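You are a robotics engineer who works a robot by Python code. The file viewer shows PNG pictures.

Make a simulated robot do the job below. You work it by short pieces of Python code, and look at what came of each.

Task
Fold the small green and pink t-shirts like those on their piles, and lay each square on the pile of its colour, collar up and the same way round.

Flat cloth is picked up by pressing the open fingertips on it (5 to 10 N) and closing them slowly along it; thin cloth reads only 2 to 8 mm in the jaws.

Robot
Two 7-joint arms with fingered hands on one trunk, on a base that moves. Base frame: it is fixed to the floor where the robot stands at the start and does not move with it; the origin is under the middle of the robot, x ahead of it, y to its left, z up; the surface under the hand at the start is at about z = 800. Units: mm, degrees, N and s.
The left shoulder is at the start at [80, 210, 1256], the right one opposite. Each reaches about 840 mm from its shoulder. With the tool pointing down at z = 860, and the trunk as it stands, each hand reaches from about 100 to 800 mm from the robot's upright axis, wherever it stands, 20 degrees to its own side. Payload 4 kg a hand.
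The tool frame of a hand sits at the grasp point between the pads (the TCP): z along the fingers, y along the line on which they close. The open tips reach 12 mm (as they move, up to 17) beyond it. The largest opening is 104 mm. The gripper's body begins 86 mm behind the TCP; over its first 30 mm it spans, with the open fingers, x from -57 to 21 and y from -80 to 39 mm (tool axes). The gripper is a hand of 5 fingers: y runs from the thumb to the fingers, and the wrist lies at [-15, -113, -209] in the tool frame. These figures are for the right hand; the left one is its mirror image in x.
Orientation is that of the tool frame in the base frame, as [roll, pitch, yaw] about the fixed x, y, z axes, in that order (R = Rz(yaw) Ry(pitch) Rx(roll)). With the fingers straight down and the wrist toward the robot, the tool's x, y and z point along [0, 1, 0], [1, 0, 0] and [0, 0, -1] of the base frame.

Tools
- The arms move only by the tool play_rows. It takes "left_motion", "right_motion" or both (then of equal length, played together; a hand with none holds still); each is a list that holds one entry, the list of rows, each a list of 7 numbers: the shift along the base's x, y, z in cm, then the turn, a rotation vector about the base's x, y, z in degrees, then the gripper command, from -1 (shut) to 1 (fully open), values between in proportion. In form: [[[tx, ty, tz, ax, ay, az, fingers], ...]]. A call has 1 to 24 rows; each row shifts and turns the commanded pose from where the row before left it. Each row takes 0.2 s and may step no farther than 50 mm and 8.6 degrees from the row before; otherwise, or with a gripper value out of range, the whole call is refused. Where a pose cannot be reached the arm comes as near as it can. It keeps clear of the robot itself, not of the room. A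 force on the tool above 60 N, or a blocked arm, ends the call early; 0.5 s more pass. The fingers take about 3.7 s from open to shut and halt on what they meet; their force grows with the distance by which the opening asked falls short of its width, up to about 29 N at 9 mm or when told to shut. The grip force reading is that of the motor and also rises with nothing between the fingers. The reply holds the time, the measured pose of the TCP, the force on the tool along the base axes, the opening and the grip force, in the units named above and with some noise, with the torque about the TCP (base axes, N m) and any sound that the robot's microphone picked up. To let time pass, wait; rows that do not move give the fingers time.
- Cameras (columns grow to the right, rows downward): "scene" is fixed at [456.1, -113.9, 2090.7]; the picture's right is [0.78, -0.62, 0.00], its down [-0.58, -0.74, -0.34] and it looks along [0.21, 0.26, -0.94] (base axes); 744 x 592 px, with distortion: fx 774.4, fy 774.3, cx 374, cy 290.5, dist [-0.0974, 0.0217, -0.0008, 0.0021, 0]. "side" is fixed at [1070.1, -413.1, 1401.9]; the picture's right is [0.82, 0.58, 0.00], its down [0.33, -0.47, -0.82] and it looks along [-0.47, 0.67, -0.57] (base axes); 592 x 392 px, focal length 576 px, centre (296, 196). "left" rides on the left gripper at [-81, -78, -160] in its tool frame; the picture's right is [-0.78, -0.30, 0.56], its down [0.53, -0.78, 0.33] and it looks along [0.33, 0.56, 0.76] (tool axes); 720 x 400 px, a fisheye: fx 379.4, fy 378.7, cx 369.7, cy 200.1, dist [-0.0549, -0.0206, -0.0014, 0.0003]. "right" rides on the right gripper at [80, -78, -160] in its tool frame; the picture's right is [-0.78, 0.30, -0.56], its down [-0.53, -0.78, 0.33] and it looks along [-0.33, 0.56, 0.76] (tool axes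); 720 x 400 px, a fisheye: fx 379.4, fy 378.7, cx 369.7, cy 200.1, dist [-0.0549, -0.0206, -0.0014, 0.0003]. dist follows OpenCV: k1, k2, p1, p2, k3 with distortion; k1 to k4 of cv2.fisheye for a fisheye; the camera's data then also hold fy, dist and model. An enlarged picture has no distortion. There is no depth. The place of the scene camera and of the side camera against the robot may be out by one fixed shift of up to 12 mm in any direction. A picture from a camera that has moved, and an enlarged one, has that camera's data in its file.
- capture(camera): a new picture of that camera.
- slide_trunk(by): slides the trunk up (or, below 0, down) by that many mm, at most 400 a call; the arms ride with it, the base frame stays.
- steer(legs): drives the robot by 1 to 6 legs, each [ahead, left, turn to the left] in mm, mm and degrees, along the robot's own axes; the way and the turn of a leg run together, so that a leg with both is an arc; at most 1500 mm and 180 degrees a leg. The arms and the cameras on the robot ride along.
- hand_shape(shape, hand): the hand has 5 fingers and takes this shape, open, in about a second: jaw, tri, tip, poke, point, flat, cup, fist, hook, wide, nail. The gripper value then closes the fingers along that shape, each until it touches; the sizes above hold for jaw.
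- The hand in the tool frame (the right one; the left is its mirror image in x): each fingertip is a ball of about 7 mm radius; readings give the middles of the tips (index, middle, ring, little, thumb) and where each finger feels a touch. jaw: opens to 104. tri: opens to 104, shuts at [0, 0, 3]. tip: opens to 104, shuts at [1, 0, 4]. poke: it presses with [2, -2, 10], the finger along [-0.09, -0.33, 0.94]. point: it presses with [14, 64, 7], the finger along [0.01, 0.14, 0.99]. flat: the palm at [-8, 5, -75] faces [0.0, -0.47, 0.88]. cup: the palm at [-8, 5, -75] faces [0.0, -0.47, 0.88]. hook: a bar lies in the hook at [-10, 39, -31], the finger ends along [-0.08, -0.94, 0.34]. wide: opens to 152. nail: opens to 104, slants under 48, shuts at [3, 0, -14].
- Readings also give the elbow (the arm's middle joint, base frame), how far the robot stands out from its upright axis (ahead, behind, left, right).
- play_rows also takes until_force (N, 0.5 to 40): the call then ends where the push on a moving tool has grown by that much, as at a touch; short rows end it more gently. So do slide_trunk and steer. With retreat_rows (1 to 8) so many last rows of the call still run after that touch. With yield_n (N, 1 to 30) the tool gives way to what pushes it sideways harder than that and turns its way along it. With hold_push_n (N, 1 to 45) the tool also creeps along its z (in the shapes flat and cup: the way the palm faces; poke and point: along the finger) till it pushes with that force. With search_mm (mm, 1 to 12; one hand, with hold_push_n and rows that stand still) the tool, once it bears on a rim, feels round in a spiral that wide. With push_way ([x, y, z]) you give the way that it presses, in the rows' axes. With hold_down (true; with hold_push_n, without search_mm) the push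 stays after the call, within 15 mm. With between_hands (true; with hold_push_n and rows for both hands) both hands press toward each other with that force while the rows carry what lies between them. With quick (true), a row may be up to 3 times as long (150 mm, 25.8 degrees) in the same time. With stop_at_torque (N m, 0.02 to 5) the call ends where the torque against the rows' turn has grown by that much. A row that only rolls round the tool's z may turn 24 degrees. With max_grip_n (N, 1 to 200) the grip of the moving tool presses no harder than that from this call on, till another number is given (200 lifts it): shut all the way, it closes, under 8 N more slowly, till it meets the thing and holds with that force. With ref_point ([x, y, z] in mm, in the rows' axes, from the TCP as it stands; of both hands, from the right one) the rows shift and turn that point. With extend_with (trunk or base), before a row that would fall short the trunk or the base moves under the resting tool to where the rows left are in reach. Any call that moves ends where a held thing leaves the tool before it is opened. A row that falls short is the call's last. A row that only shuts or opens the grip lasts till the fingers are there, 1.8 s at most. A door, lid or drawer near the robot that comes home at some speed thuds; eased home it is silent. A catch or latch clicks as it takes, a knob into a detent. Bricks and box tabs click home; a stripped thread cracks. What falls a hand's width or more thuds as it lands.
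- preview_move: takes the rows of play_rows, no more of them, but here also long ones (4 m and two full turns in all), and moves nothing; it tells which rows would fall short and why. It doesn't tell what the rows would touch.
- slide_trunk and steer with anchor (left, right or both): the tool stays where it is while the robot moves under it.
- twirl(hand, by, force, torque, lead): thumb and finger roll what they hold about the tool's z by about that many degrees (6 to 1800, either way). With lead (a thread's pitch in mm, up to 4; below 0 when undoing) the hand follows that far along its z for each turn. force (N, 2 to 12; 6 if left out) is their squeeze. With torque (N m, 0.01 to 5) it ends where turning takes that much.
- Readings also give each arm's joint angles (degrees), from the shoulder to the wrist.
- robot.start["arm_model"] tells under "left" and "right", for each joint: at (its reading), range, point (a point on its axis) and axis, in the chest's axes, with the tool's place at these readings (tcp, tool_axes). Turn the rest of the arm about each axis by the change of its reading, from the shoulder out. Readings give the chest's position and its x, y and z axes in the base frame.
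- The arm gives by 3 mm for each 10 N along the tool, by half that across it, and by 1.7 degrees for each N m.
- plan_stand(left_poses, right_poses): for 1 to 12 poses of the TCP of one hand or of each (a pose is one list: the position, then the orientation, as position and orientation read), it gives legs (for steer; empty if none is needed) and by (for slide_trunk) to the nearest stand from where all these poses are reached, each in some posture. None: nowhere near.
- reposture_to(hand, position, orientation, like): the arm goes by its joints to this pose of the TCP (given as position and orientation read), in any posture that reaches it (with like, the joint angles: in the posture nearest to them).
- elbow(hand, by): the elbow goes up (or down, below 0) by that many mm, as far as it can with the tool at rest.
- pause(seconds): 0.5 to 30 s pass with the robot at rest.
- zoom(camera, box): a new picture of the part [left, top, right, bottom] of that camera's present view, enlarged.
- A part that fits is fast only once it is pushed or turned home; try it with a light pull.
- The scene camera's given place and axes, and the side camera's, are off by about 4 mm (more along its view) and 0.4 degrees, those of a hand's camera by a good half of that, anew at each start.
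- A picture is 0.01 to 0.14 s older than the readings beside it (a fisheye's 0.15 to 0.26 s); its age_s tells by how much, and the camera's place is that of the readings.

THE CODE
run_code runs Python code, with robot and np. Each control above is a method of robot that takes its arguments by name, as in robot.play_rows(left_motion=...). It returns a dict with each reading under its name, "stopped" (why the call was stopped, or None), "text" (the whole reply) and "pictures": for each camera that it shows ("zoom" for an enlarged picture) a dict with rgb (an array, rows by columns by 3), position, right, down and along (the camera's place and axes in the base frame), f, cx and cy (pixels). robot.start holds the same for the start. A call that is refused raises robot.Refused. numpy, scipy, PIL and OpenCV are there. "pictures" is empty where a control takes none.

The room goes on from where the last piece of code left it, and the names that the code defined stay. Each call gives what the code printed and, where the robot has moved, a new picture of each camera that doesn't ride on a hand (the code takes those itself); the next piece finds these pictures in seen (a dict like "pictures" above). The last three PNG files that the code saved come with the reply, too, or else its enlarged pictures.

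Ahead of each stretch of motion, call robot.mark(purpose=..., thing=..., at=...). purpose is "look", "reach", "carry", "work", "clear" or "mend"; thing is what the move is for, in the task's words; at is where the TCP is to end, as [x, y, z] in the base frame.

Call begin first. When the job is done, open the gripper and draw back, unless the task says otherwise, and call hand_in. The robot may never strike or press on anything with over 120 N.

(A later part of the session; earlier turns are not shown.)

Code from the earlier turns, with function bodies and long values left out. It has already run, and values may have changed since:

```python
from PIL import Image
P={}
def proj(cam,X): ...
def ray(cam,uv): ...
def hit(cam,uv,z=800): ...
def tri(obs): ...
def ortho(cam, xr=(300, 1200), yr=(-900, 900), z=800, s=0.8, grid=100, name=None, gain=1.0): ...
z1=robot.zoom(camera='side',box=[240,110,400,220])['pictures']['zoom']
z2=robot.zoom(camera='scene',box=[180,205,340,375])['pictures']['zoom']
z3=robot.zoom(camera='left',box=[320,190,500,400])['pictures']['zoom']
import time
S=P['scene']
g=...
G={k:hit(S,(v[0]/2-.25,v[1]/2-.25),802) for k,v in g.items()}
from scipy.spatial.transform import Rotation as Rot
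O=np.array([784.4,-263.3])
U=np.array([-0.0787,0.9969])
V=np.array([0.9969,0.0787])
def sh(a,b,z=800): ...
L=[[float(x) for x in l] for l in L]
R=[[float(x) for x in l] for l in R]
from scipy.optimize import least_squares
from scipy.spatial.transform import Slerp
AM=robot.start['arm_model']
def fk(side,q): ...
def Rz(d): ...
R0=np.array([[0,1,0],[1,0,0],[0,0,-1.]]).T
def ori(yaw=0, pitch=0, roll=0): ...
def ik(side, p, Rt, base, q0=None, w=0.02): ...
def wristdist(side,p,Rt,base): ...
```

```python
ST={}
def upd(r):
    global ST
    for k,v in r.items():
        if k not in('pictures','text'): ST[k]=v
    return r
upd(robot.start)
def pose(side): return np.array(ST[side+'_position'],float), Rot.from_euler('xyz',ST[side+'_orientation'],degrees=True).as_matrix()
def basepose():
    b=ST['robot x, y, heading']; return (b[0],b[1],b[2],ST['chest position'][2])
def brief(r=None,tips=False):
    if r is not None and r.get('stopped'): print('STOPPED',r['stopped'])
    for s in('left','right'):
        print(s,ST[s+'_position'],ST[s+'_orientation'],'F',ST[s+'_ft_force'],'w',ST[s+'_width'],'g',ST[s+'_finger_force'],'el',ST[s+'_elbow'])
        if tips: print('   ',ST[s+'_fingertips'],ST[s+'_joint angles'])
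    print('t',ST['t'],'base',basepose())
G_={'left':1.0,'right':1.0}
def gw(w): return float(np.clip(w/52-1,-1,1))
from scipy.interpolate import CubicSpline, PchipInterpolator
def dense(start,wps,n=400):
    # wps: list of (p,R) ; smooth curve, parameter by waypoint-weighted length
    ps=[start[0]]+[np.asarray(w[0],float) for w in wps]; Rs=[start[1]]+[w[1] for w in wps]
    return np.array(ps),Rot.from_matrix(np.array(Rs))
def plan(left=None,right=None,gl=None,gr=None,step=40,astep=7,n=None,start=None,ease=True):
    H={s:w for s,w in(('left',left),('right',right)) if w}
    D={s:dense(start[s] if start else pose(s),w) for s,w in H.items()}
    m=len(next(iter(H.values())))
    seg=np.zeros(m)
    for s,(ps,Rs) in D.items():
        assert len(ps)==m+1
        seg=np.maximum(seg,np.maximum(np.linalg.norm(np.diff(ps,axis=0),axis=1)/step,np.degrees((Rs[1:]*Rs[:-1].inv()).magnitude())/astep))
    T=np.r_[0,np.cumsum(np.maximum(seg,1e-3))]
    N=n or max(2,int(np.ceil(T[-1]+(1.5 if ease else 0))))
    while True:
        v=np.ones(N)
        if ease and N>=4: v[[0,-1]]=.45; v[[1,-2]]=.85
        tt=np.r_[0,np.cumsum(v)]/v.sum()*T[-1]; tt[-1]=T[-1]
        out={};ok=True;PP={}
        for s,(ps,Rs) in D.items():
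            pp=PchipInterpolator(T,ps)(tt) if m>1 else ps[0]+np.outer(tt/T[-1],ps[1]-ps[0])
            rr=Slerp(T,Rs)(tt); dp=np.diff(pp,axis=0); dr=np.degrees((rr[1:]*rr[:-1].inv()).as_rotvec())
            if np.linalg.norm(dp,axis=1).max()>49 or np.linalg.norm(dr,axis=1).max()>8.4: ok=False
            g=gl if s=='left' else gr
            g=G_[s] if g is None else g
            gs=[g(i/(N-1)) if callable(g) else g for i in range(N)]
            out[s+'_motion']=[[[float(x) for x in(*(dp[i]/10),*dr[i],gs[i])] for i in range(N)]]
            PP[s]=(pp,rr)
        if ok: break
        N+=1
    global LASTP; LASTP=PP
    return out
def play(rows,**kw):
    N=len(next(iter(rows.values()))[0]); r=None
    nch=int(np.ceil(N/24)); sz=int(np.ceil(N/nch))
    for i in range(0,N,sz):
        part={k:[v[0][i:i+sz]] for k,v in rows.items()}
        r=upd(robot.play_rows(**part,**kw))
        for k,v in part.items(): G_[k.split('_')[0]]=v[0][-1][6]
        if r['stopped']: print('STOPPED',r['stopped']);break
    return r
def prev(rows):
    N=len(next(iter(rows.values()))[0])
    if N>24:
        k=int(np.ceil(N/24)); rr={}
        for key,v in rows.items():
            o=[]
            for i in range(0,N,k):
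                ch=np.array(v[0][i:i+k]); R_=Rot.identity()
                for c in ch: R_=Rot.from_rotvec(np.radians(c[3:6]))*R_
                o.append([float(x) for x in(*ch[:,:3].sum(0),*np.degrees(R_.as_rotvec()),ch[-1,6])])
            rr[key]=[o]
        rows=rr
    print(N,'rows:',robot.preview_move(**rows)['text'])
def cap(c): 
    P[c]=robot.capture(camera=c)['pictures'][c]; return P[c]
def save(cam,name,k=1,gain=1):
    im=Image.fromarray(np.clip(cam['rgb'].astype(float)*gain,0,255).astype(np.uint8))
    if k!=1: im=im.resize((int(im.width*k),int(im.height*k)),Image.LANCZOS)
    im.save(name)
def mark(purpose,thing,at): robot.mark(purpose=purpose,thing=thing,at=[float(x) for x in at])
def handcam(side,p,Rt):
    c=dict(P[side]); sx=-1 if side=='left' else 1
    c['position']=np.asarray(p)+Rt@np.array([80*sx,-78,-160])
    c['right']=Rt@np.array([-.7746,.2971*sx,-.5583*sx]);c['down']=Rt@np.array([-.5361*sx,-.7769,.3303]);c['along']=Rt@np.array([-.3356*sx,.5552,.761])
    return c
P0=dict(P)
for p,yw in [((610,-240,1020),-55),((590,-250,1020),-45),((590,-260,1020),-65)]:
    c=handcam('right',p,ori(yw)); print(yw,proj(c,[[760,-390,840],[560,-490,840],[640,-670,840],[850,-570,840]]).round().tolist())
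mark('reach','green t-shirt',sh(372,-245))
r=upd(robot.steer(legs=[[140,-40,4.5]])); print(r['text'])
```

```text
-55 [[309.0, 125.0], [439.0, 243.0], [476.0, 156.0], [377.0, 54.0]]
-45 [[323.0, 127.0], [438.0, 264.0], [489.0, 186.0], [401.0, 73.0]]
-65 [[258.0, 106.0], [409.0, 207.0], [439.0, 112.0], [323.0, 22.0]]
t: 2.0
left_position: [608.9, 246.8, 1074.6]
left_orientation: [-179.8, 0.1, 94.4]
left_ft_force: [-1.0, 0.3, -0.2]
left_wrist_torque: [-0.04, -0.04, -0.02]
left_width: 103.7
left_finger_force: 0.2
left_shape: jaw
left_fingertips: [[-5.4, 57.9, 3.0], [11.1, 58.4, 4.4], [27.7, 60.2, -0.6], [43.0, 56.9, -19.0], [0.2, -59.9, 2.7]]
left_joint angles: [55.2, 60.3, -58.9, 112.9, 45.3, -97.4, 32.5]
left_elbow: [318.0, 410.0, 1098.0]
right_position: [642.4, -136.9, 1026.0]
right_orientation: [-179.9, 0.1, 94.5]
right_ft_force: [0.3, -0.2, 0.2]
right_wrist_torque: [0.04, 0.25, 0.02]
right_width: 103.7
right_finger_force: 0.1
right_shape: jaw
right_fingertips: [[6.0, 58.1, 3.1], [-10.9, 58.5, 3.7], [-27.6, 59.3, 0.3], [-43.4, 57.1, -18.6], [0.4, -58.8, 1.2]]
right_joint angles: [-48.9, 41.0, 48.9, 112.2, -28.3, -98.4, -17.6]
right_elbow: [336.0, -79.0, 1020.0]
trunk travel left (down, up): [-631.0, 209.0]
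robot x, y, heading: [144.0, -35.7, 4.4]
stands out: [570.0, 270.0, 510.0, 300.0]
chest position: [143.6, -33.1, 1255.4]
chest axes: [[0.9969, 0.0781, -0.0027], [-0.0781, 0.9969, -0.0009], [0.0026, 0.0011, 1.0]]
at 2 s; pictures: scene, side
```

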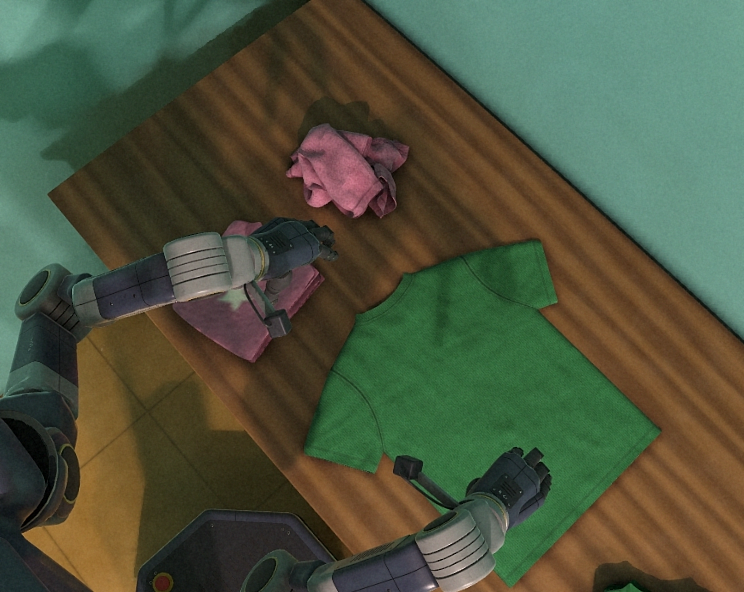

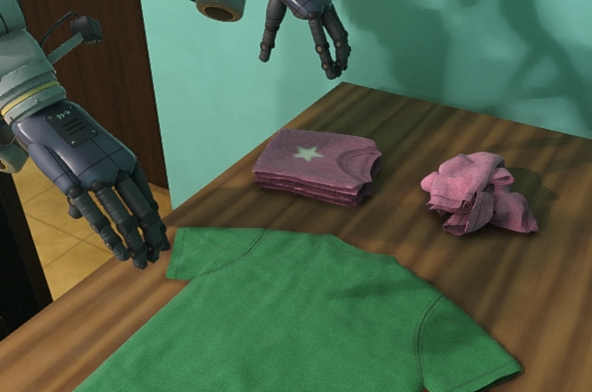

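```python
cap('right');cap('left')
for p,yw,pt in [((610,-250,930),-55,0),((610,-250,930),-65,0),((600,-270,950),-65,0),((610,-250,900),-60,0),((560,-300,950),-55,0)]:
    c=handcam('right',p,ori(yw,pt)); print(p,yw,proj(c,[[760,-390,840],[560,-490,840],[640,-670,840],[850,-570,840]]).round().tolist(), ik('right',p,ori(yw,pt),basepose(),ST['right_joint angles']))
rows=plan(right=[((600,-265,950),ori(-65))],left=[(sh(372,-243,900),ori(4.5))],gl=gw(46),gr=gw(46))
prev(rows)
save(P['right'],'r.png',gain=1.5);save(P['left'],'l.png')
```

```text
(610, -250, 930) -55 [[341.0, 84.0], [488.0, 227.0], [515.0, 134.0], [409.0, 19.0]] (array([-57.6,  24.7,  58.7, 107.5, -50.9, -92.1,  41.2]), np.float64(0.01302715698747388), array([ 280.9, -129.6,  978.7]))
(610, -250, 930) -65 [[309.0, 70.0], [473.0, 192.0], [489.0, 94.0], [368.0, -9.0]] (array([-55.4,  27.7,  56.2, 103.5, -57.2, -95.5,  50.1]), np.float64(0.013174354147036679), array([ 292.6, -119.4,  985. ]))
(600, -270, 950) -65 [[280.0, 80.0], [448.0, 199.0], [471.0, 98.0], [347.0, -3.0]] (array([-53.6,  28.6,  56.9, 108.2, -57.5, -96.7,  43.9]), np.float64(0.012253131298902604), array([ 298.4, -117.2,  987.2]))
(610, -250, 900) -60 [[341.0, 58.0], [501.0, 201.0], [517.0, 105.0], [402.0, -9.0]] (array([-58.9,  22. ,  59.4, 102.9, -51.1, -91. ,  50.8]), np.float64(0.014814984636806259), array([ 272.6, -140.1,  973.7]))
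(560, -300, 950) -55 [[271.0, 63.0], [431.0, 209.0], [475.0, 116.0], [359.0, 1.0]] (array([-60. ,  16.6,  65.8, 120.9, -43.5, -96.9,  33.6]), np.float64(0.01871352051310783), array([ 258.9, -161.5,  965.9]))
12 rows: every row is in reach
left fingertips at the last pose, as now bent (base frame): [[570.0, 86.0, 898.0], [569.0, 103.0, 897.0], [569.0, 120.0, 901.0], [565.0, 135.0, 920.0], [453.0, 83.0, 898.0]]
right fingertips at the last pose, as now bent (base frame): [[629.0, -316.0, 947.0], [614.0, -324.0, 946.0], [598.0, -331.0, 950.0], [584.0, -336.0, 969.0], [574.0, -213.0, 948.0]]
at 2 s; pictures: scene, side, r.png, l.png
```

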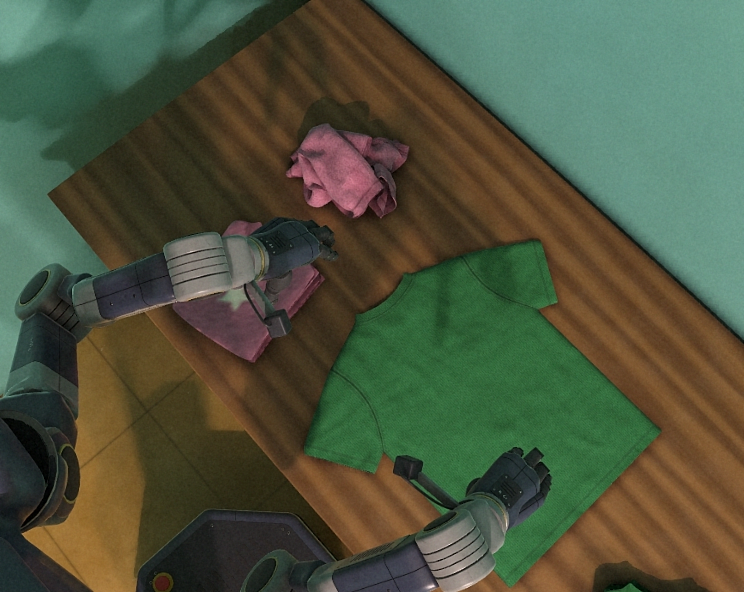

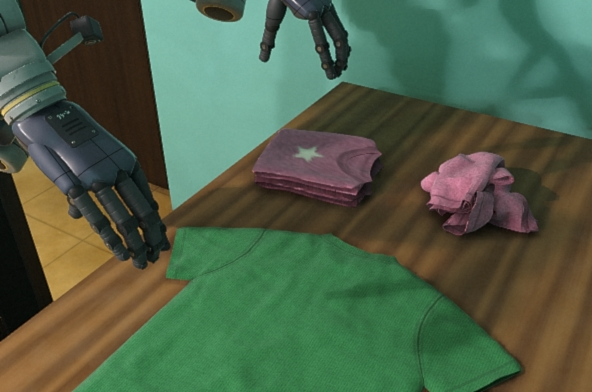

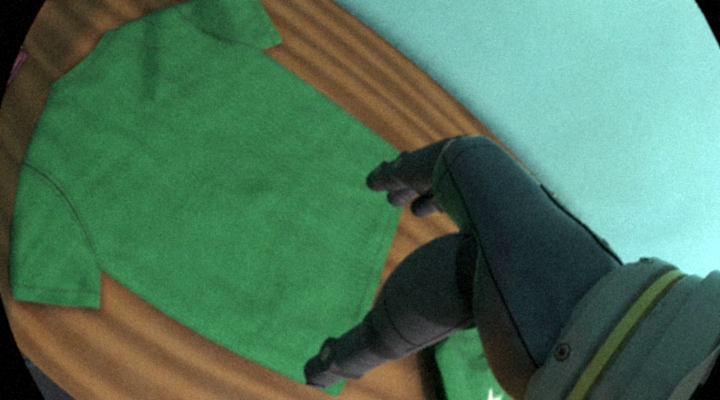

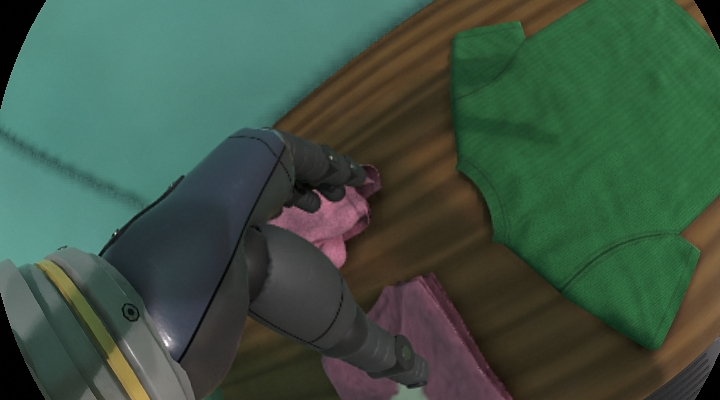

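```python
Pa=dict(P)
rows=plan(right=[((590,-285,950),ori(-68))],left=[(sh(372,-243,880),ori(4.5))],gl=gw(46),gr=gw(46))
mark('reach','green t-shirt',(590,-285,950))
r=play(rows);brief(r,True)
time.sleep(0.5)
cap('right');cap('left');Pb=dict(P)
save(P['right'],'r.png',gain=1.5,k=1.5);save(P['left'],'l.png')
ortho(P['right'],xr=(450,1000),yr=(-850,-250),z=842,s=1.5,grid=50,name='o1.png',gain=1.5);
```

```text
left [511.8, 88.4, 879.7] [-179.8, 0.1, 94.4] F [-0.4, -0.7, 0.2] w 45.4 g 0.0 el [240.0, 335.0, 1000.0]
    [[-6.0, 29.9, 3.3], [11.3, 29.8, 4.2], [27.3, 31.2, 0.1], [43.0, 33.1, -12.0], [-0.6, -30.7, 3.1]] [65.7, 30.0, -114.7, 119.3, -3.5, -84.1, 57.3]
right [590.4, -285.7, 950.4] [-180.0, -0.1, 22.0] F [1.0, 2.5, 0.5] w 45.6 g 0.0 el [296.0, -105.0, 993.0]
    [[6.0, 29.9, 4.0], [-11.0, 29.7, 3.6], [-27.0, 31.3, -0.3], [-43.6, 32.8, -12.1], [-0.1, -31.5, 3.2]] [-54.4, 30.5, 62.0, 109.3, -59.4, -94.6, 42.4]
t 5.0 base (143.9, -35.7, 4.4, 1255.6)
at 5 s; pictures: scene, side, r.png, l.png, o1.png
```

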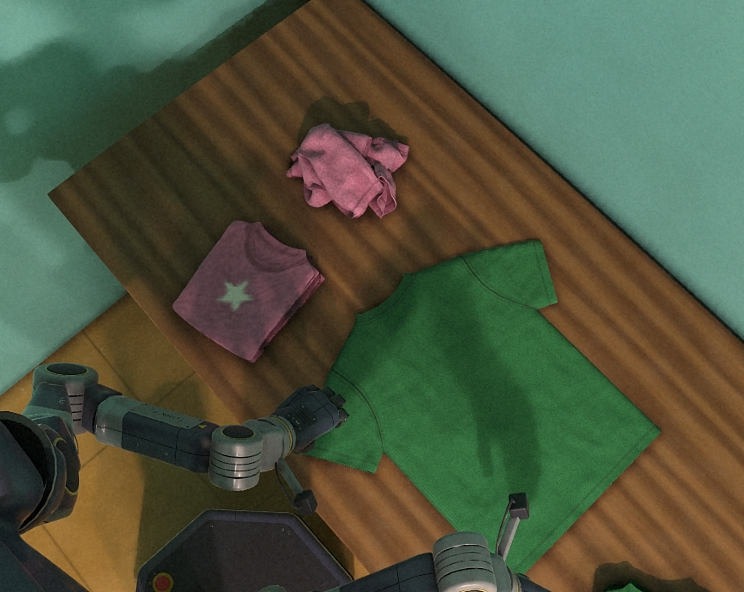

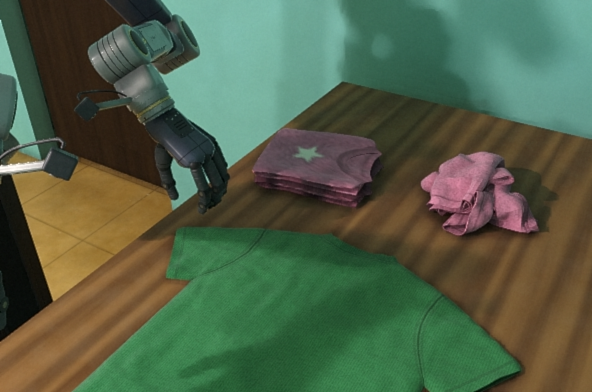

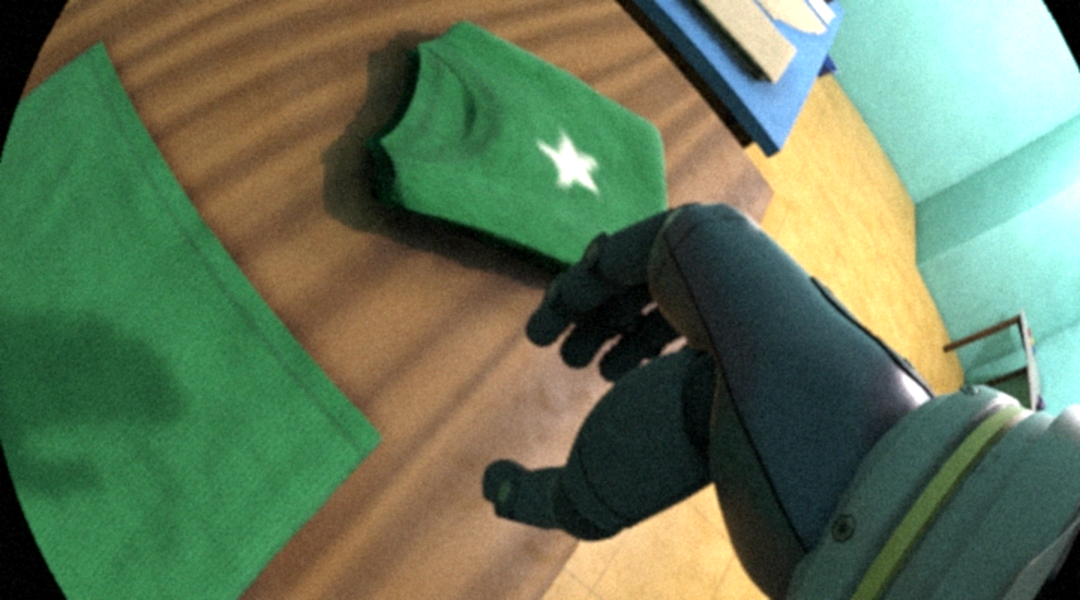

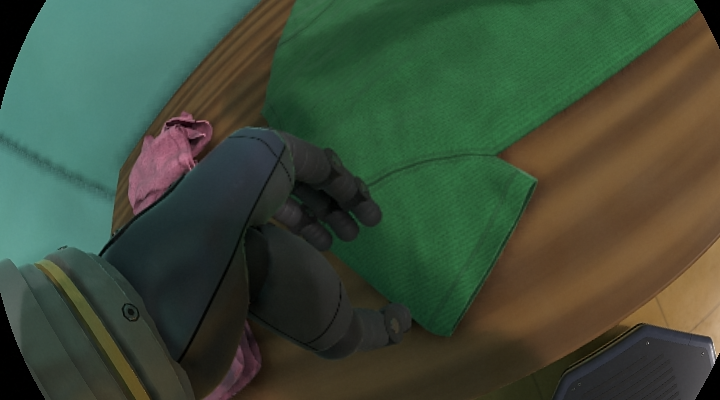

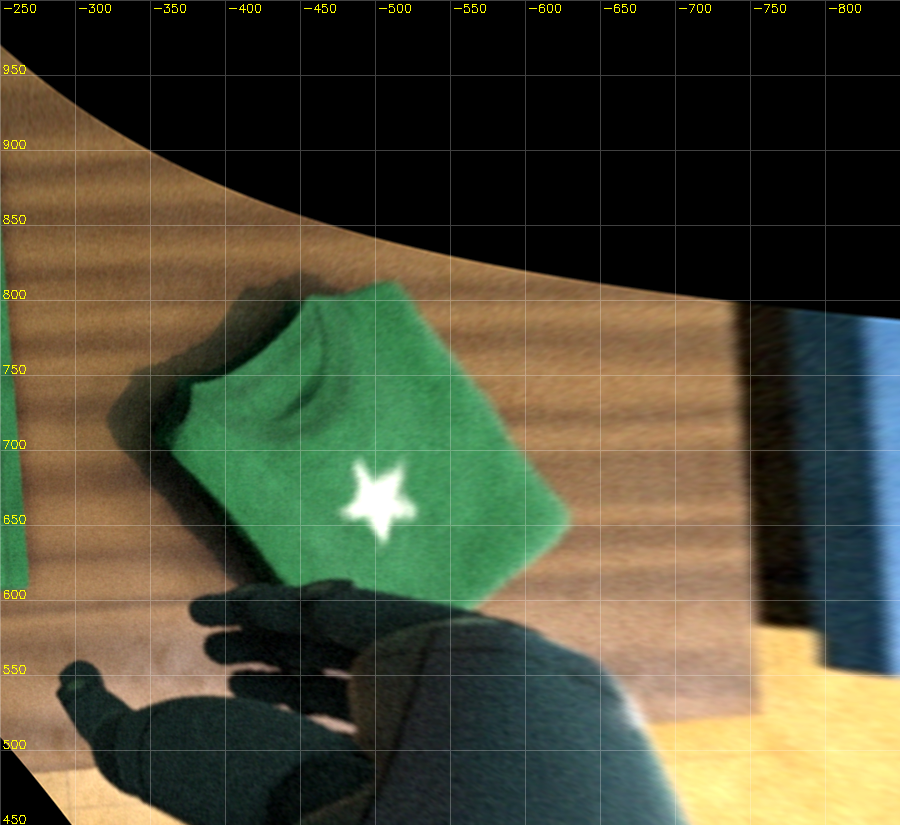

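```python
zg1=robot.zoom(camera='right',box=[220,0,480,200])['pictures']['zoom']
zg2=robot.zoom(camera='scene',box=[570,500,690,592])['pictures']['zoom']
zp=robot.zoom(camera='scene',box=[165,205,335,375])['pictures']['zoom']
Image.fromarray(np.clip(zg1['rgb']*1.6,0,255).astype(np.uint8)).save('a.png')
Image.fromarray(zg2['rgb']).save('b.png')
Image.fromarray(np.clip(Pa['right']['rgb'][300:400,400:560]*1.8,0,255).astype(np.uint8)).resize((960,600),Image.BICUBIC).save('c.png')
```

```text
at 5 s; pictures: a.png, b.png, c.png
```

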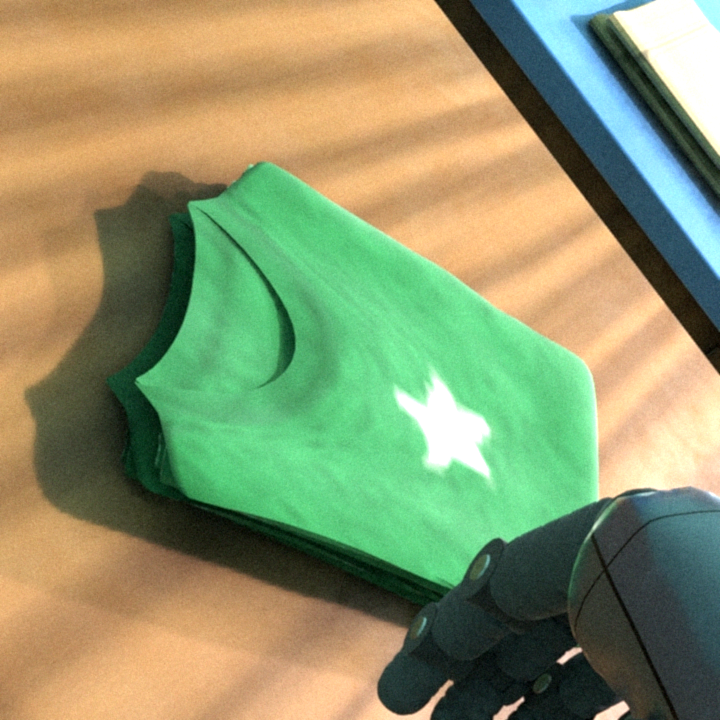

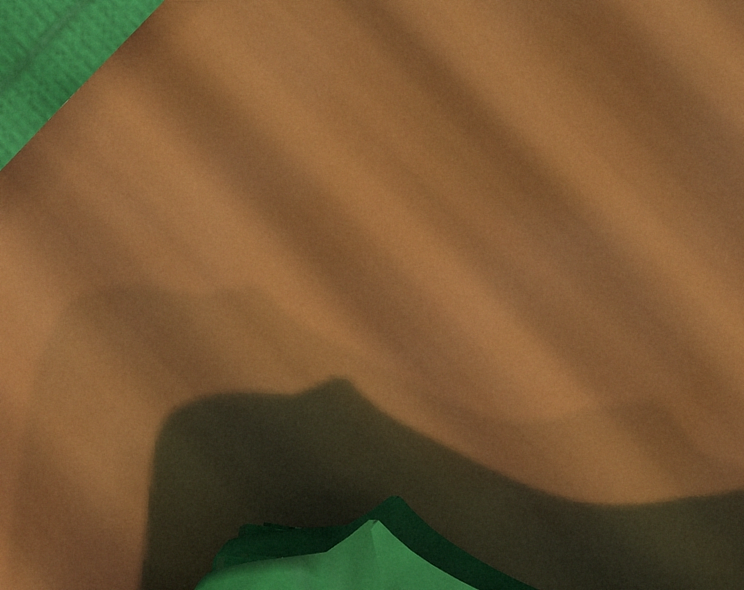

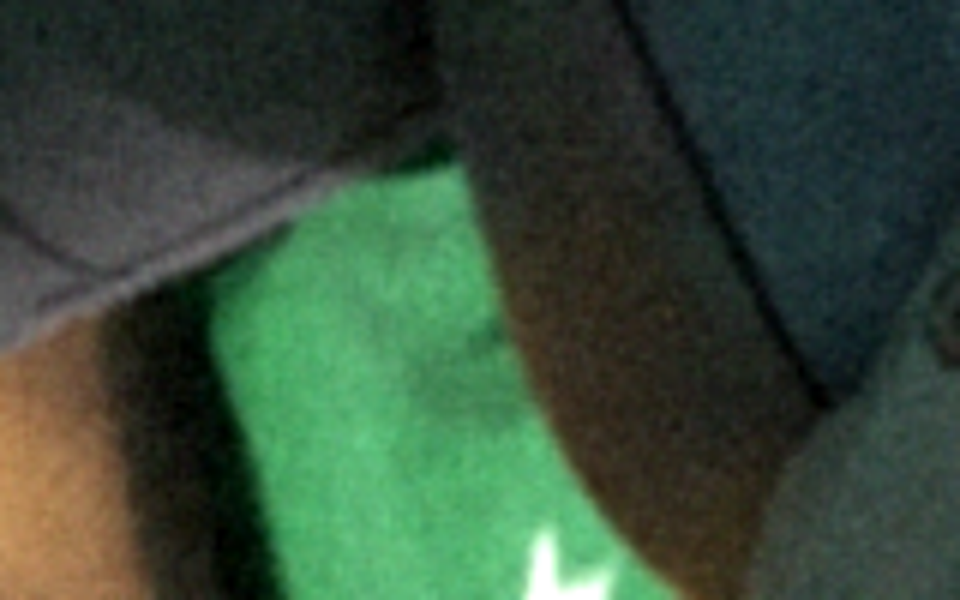

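```python
print(tri([(zg1,(137,381)),(zg2,(375,520))]))
print(tri([(zg1,(108,381)),(zg2,(395,496))]))
print('star tip',tri([(zg1,(395,390)),(Pa['right'],(400+547/6-.5,300+527/6-.5))]))
print('shoulderL',tri([(zg1,(183,494)),(Pa['right'],(400+213/6-.5,300+320/6-.5))]))
for z in (830,840):
    print(z,[hit(zg1,uv,z) for uv in [(137,381),(189,202),(183,494),(265,161),(590,368),(598,490),(452,588),(445,425)]])
print('cuff top',hit(P['left'],(449,337),802),'cuff bot',hit(P['left'],(537,180),802),'pit',hit(P['left'],(497,153),802))
print('hem',hit(P['right'],(382/1.5,439/1.5),802),hit(P['right'],(102/1.5,42/1.5),802))
print(tri([(P['left'],(537,180)),(S,(374.75,472.75)),(P0['left'],(646,156))]))
ortho(zp,xr=(400,750),yr=(220,570),z=842,s=2,grid=50,name='o1.png',gain=1.3);
ortho(zg1,xr=(500,850),yr=(-680,-330),z=840,s=2,grid=50,name='o2.png',gain=1.3);
```

```text
(array([ 746.9, -387.6,  830.3]), [np.float64(0.15612623455473573), np.float64(0.15612623455457975)])
(array([ 759.7, -391.2,  809.9]), [np.float64(0.3565874693449134), np.float64(0.3565874693449158)])
star tip (array([ 694.5, -495.2,  835.4]), [np.float64(0.9921293883426267), np.float64(0.9921293883427423)])
shoulderL (array([ 701.7, -370.3,  831.2]), [np.float64(1.3551983316196428), np.float64(1.3551983316198515)])
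830 [array([ 746.8, -387.9,  830. ]), array([ 809.6, -469.2,  830. ]), array([ 701.1, -372.2,  830. ]), array([ 819.4, -526.9,  830. ]), array([ 650.4, -651.6,  830. ]), array([ 594.3, -586.3,  830. ]), array([ 607.2, -453.7,  830. ]), array([ 669. , -516.6,  830. ])]
840 [array([ 742.9, -380.6,  840. ]), array([ 803.4, -459. ,  840. ]), array([ 698.8, -365.5,  840. ]), array([ 812.8, -514.6,  840. ]), array([ 649.8, -634.9,  840. ]), array([ 595.8, -571.9,  840. ]), array([ 608.2, -444. ,  840. ]), array([ 667.8, -504.7,  840. ])]
cuff top [477.9  91.6 802. ] cuff bot [550.   -5.2 802. ] pit [584.3  11.  802. ]
hem [ 603.2 -280.9  802. ] [ 958.  -255.1  802. ]
(array([545.3,  -3.9, 810.6]), [np.float64(1.1864448920263622), np.float64(0.5156382054873537), np.float64(0.7288598147509393)])
at 5 s; pictures: o1.png, o2.png
```

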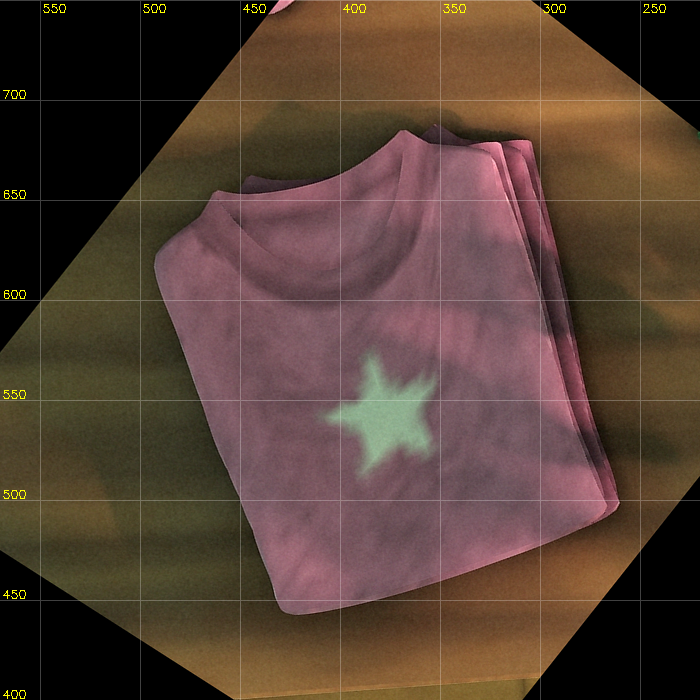

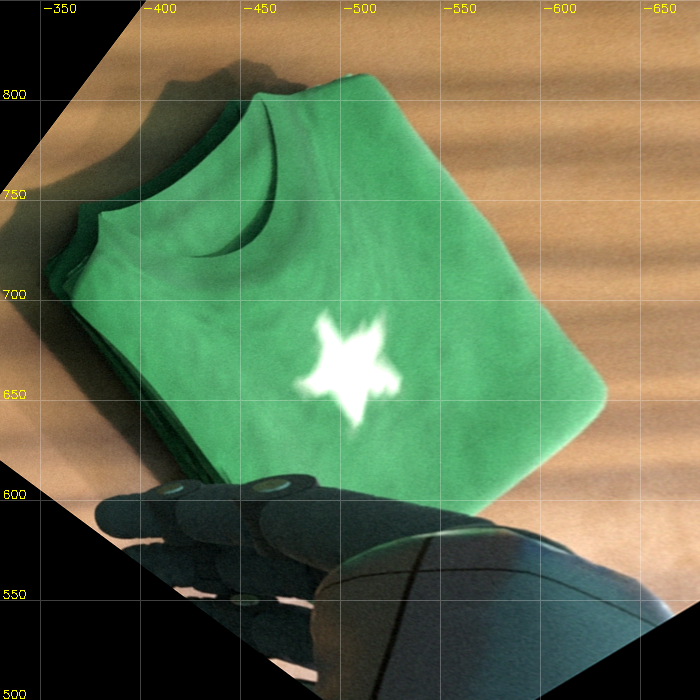

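```python
O=np.array([785.5,-267.0])
pl=sh(362,-235,828); pr=sh(22,-151,828)
rows=plan(right=[(sh(15,-153,870),ori(0)),(pr,ori(4.5))],left=[(sh(363,-236,850),ori(4.5)),(pl,ori(4.5))],gl=gw(36),gr=gw(36))
prev(rows)
mark('reach','green t-shirt',pr)
r=play(rows);brief(r,True)
def still(n,sides=('left','right'),g=None):
    return {s+'_motion':[[[0,0,0,0,0,0,float(G_[s] if g is None else g)] for i in range(n)]] for s in sides}
r=play(still(8),hold_push_n=7);print(r['text'])
cap('right');cap('left')
save(P['right'],'r.png',gain=1.5);save(P['left'],'l.png')
```

```text
13 rows: every row is in reach
left fingertips at the last pose, as now bent (base frame): [[552.0, 71.0, 825.0], [551.0, 88.0, 825.0], [551.0, 104.0, 829.0], [551.0, 120.0, 841.0], [491.0, 72.0, 826.0]]
right fingertips at the last pose, as now bent (base frame): [[662.0, -249.0, 824.0], [663.0, -266.0, 824.0], [665.0, -282.0, 828.0], [668.0, -298.0, 840.0], [601.0, -260.0, 825.0]]
left [522.0, 74.5, 829.0] [179.9, -0.2, 94.4] F [0.3, -0.7, 0.0] w 34.7 g 0.1 el [241.0, 328.0, 996.0]
    [[-5.4, 25.3, 4.1], [10.6, 25.2, 4.1], [27.2, 24.6, 0.8], [42.5, 28.0, -12.1], [0.9, -25.7, 3.3]] [64.6, 28.2, -118.5, 109.6, -7.8, -76.1, 61.8]
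right [632.3, -257.4, 827.4] [-179.7, 0.2, 94.5] F [1.4, -0.9, 0.9] w 33.8 g 0.0 el [240.0, -206.0, 957.0]
    [[6.3, 25.2, 4.1], [-11.9, 25.1, 3.9], [-26.7, 26.6, -0.2], [-42.4, 28.1, -11.9], [-0.3, -26.5, 3.4]] [-45.4, 6.8, 63.3, 98.9, 5.9, -67.0, -20.3]
t 8.9 base (143.9, -35.7, 4.4, 1255.5)
t: 10.7
left_position: [522.1, 74.5, 813.5]
left_orientation: [179.7, -0.2, 94.4]
left_ft_force: [-0.6, -0.1, 8.3]
left_mean force: [-0.33, -0.42, 1.58]
left_wrist_torque: [0.06, -0.01, -0.01]
left_width: 35.4
left_finger_force: 0.0
left_shape: jaw
left_fingertips: [[-5.4, 25.3, 4.1], [10.6, 25.2, 4.1], [27.2, 24.6, 0.8], [42.5, 28.0, -12.1], [0.9, -25.7, 3.3]]
left_joint angles: [65.3, 28.4, -120.7, 107.0, -8.9, -73.3, 63.7]
left_elbow: [240.0, 329.0, 997.0]
right_position: [632.4, -257.4, 814.3]
right_orientation: [-179.8, 0.2, 94.5]
right_ft_force: [-0.1, -0.4, 1.3]
right_mean force: [0.42, 0.02, 0.93]
right_wrist_torque: [0.06, 0.15, 0.15]
right_width: 33.8
right_finger_force: 0.0
right_shape: jaw
right_fingertips: [[6.3, 25.2, 4.1], [-11.9, 25.1, 3.9], [-26.7, 26.6, -0.2], [-42.4, 28.1, -11.9], [-0.3, -26.5, 3.4]]
right_joint angles: [-45.8, 5.6, 63.0, 96.8, 6.6, -64.2, -19.7]
right_elbow: [236.0, -211.0, 956.0]
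left joints allow a turn about the tool's z of: [70.0, -110.0]
right joints allow a turn about the tool's z of: [190.0, -180.0]
trunk travel left (down, up): [-631.0, 209.0]
robot x, y, heading: [143.9, -35.7, 4.4]
stands out: [540.0, 270.0, 430.0, 320.0]
chest position: [141.6, -34.4, 1255.6]
chest axes: [[0.9969, 0.0782, -0.0011], [-0.0782, 0.9969, 0.0001], [0.0011, 0.0, 1.0]]
at 11 s; pictures: scene, side, r.png, l.png
```

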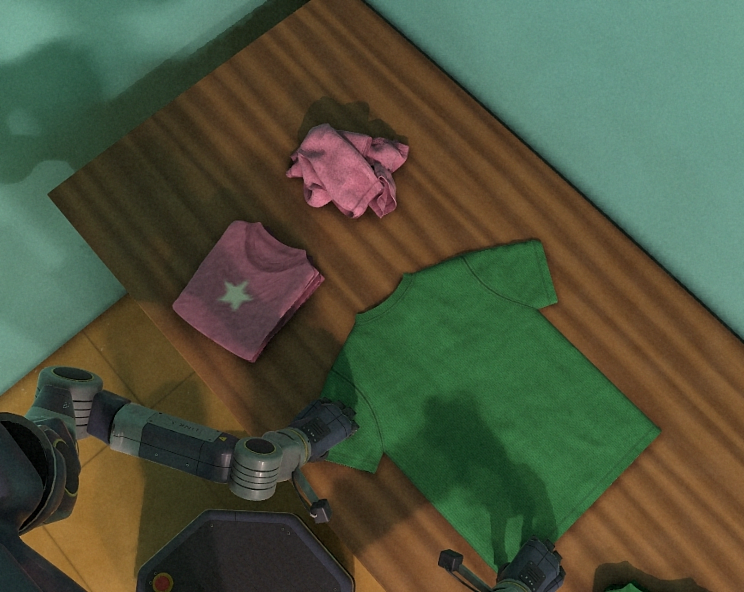

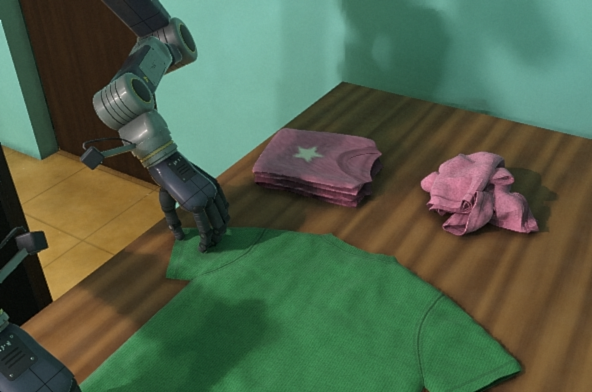

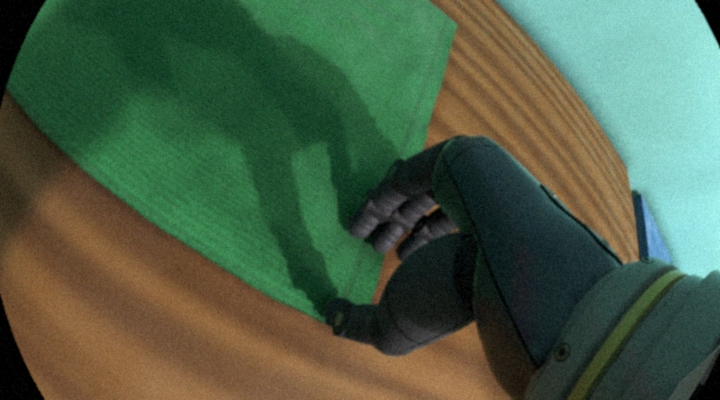

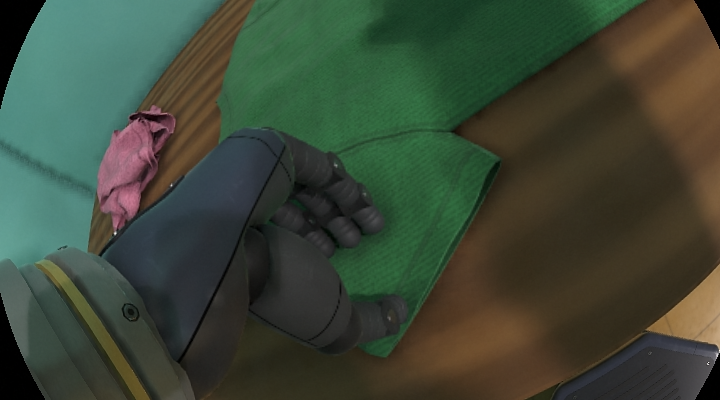

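```python
def pinch_rows(sides,w0,shift,pre=4,n=8,post=3):
    out={}
    for s in sides:
        w=w0[s] if isinstance(w0,dict) else w0
        d=np.asarray(shift[s] if isinstance(shift,dict) else shift,float)/10/n
        rws=[[0,0,0,0,0,0,float(G_[s])] for i in range(pre)]
        rws+=[[float(d[0]),float(d[1]),0,0,0,0,gw(w*(1-(i+1)/n))] for i in range(n)]
        rws+=[[0,0,0,0,0,0,-1.0] for i in range(post)]
        out[s+'_motion']=[rws]
    return out
mark('work','green t-shirt',pose('right')[0]+[12,1,0])
r=play(pinch_rows(('left','right'),35,V*12,pre=5),hold_push_n=7);print(r['text'])
zl=robot.zoom(camera='left',box=[280,160,500,380]);zr=robot.zoom(camera='right',box=[260,160,480,380]);zs=robot.zoom(camera='side',box=[140,190,280,290])
```

```text
t: 14.4
left_position: [533.9, 74.5, 813.4]
left_orientation: [179.6, 0.0, 94.4]
left_ft_force: [-3.1, 0.6, 7.8]
left_mean force: [-2.89, -0.66, 9.07]
left_wrist_torque: [-0.13, -0.09, 0.08]
left_width: 3.8
left_finger_force: 29.1
left_shape: jaw
left_fingertips: [[-5.0, 9.2, 4.4], [11.6, 6.9, 3.0], [27.1, 1.7, 0.7], [43.1, 4.2, -11.5], [-0.7, -2.4, -1.5]]
left_joint angles: [63.2, 27.5, -116.6, 105.3, -8.0, -72.4, 61.7]
left_elbow: [243.0, 323.0, 993.0]
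right_position: [644.8, -257.3, 812.7]
right_orientation: [179.7, 0.1, 94.4]
right_ft_force: [-0.3, -1.7, 8.3]
right_mean force: [-1.85, -1.58, 8.17]
right_wrist_torque: [-0.1, 0.02, 0.01]
right_width: 5.8
right_finger_force: 29.1
right_shape: jaw
right_fingertips: [[13.7, 9.8, 3.9], [-12.0, 8.2, 1.7], [-27.1, 6.2, -0.1], [-43.0, 8.7, -12.3], [4.1, 3.0, -1.7]]
right_joint angles: [-43.3, 9.2, 62.9, 94.3, 5.3, -63.5, -22.7]
right_elbow: [249.0, -197.0, 958.0]
left joints allow a turn about the tool's z of: [60.0, -20.0]
right joints allow a turn about the tool's z of: [190.0, -160.0]
trunk travel left (down, up): [-631.0, 209.0]
robot x, y, heading: [144.0, -35.7, 4.4]
stands out: [540.0, 270.0, 420.0, 320.0]
chest position: [141.0, -34.4, 1255.5]
chest axes: [[0.9969, 0.0783, -0.0005], [-0.0783, 0.9969, 0.0], [0.0005, 0.0, 1.0]]
at 16 s; pictures: scene, side, 037_zoom.png, 038_zoom.png, 039_zoom.png
```

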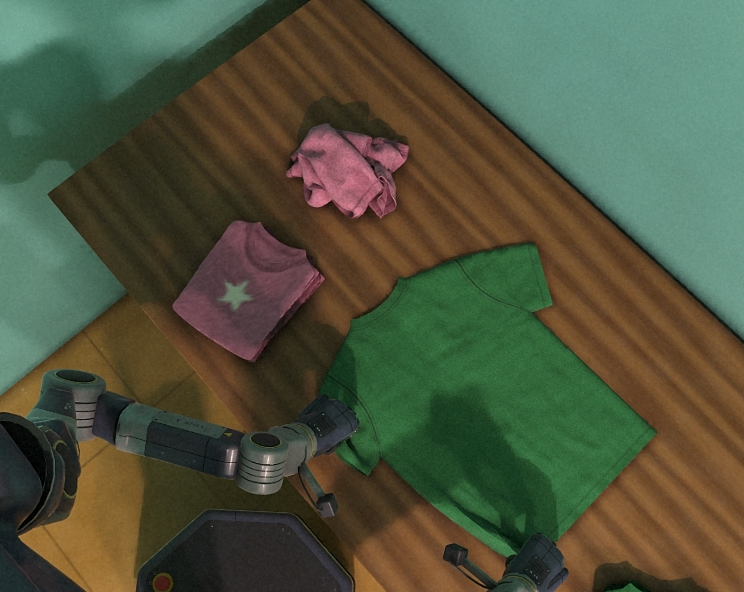

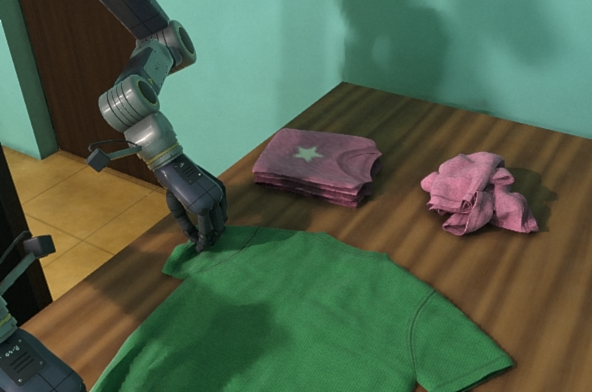

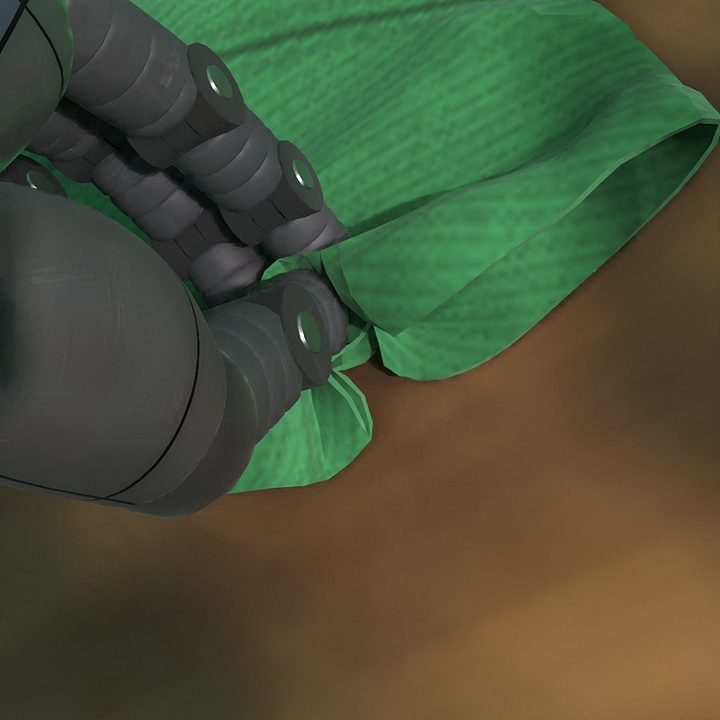

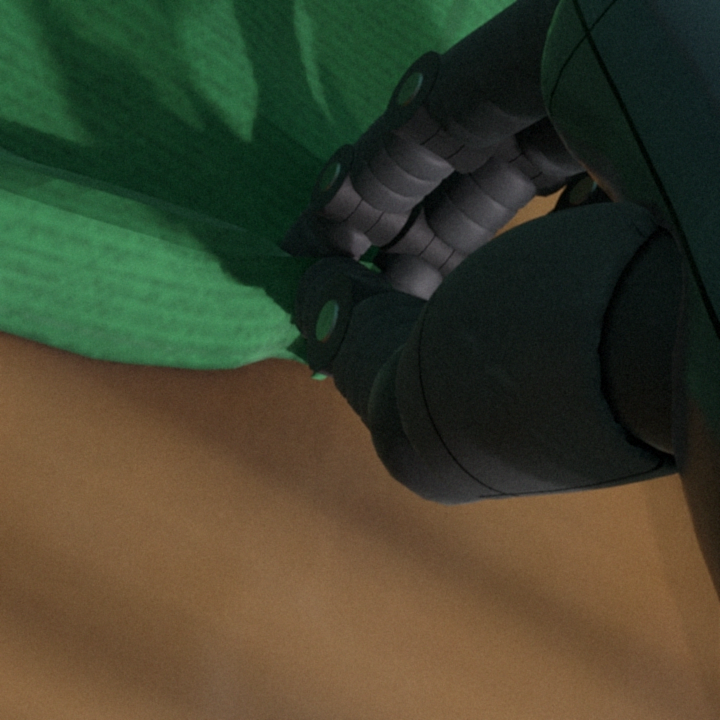

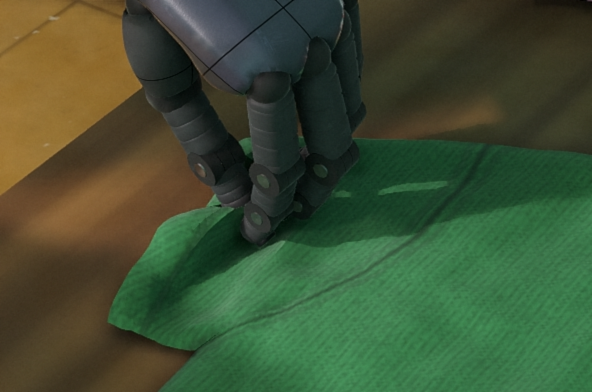

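```python
def ab(p): d=np.asarray(p)[:2]-O; return np.array([d@U,d@V])
print(ab(pose('left')[0]),ab(pose('right')[0]))
def arc(a,b0,b1,h,z0,z1,p0,p1,yaw=4.5,fr=(.12,.3,.5,.7,.87,1)):
    w=[]
    for f in fr:
        th=np.pi*f
        w.append((sh(a,b0+(b1-b0)*(.7*(1-np.cos(th))/2+.3*f),z0+(z1-z0)*f+h*np.sin(th)),ori(yaw,p0+(p1-p0)*f)))
    return w
rows=plan(left=arc(361,-223,4,88,813,838,0,-15),right=arc(21,-139,-62,32,813,836,0,-25),step=22)
prev(rows)
mark('work','green t-shirt',sh(361,4,838))
r=play(rows);brief(r)
cap('right');cap('left');cap('scene')
save(P['right'],'r.png',gain=1.5);save(P['left'],'l.png')
def top(name='o1.png',xr=(450,1080),yr=(-350,300),z=805,s=1.4,cam='scene',gain=1.3): ortho(P[cam],xr=xr,yr=yr,z=z,s=s,grid=50,name=name,gain=gain)
top()
```

```text
[ 360.2 -223.9] [  20.7 -139.5]
16 rows: every row is in reach
left fingertips at the last pose, as now bent (base frame): [[769.0, 90.0, 829.0], [766.0, 106.0, 830.0], [761.0, 121.0, 833.0], [765.0, 138.0, 845.0], [761.0, 93.0, 836.0]]
right fingertips at the last pose, as now bent (base frame): [[731.0, -246.0, 823.0], [728.0, -261.0, 826.0], [728.0, -277.0, 830.0], [736.0, -292.0, 840.0], [726.0, -249.0, 832.0]]
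left [761.5, 94.3, 834.5] [-164.9, -0.3, 94.4] F [1.2, 0.2, -0.3] w 1.8 g 29.1 el [439.0, 249.0, 1081.0]
right [722.1, -250.4, 832.2] [-154.8, -0.1, 94.8] F [-1.2, 0.1, 0.3] w 1.9 g 28.3 el [430.0, -154.0, 1040.0]
t 19.9 base (143.9, -35.7, 4.4, 1254.8)
at 22 s; pictures: scene, side, r.png, l.png, o1.png
```

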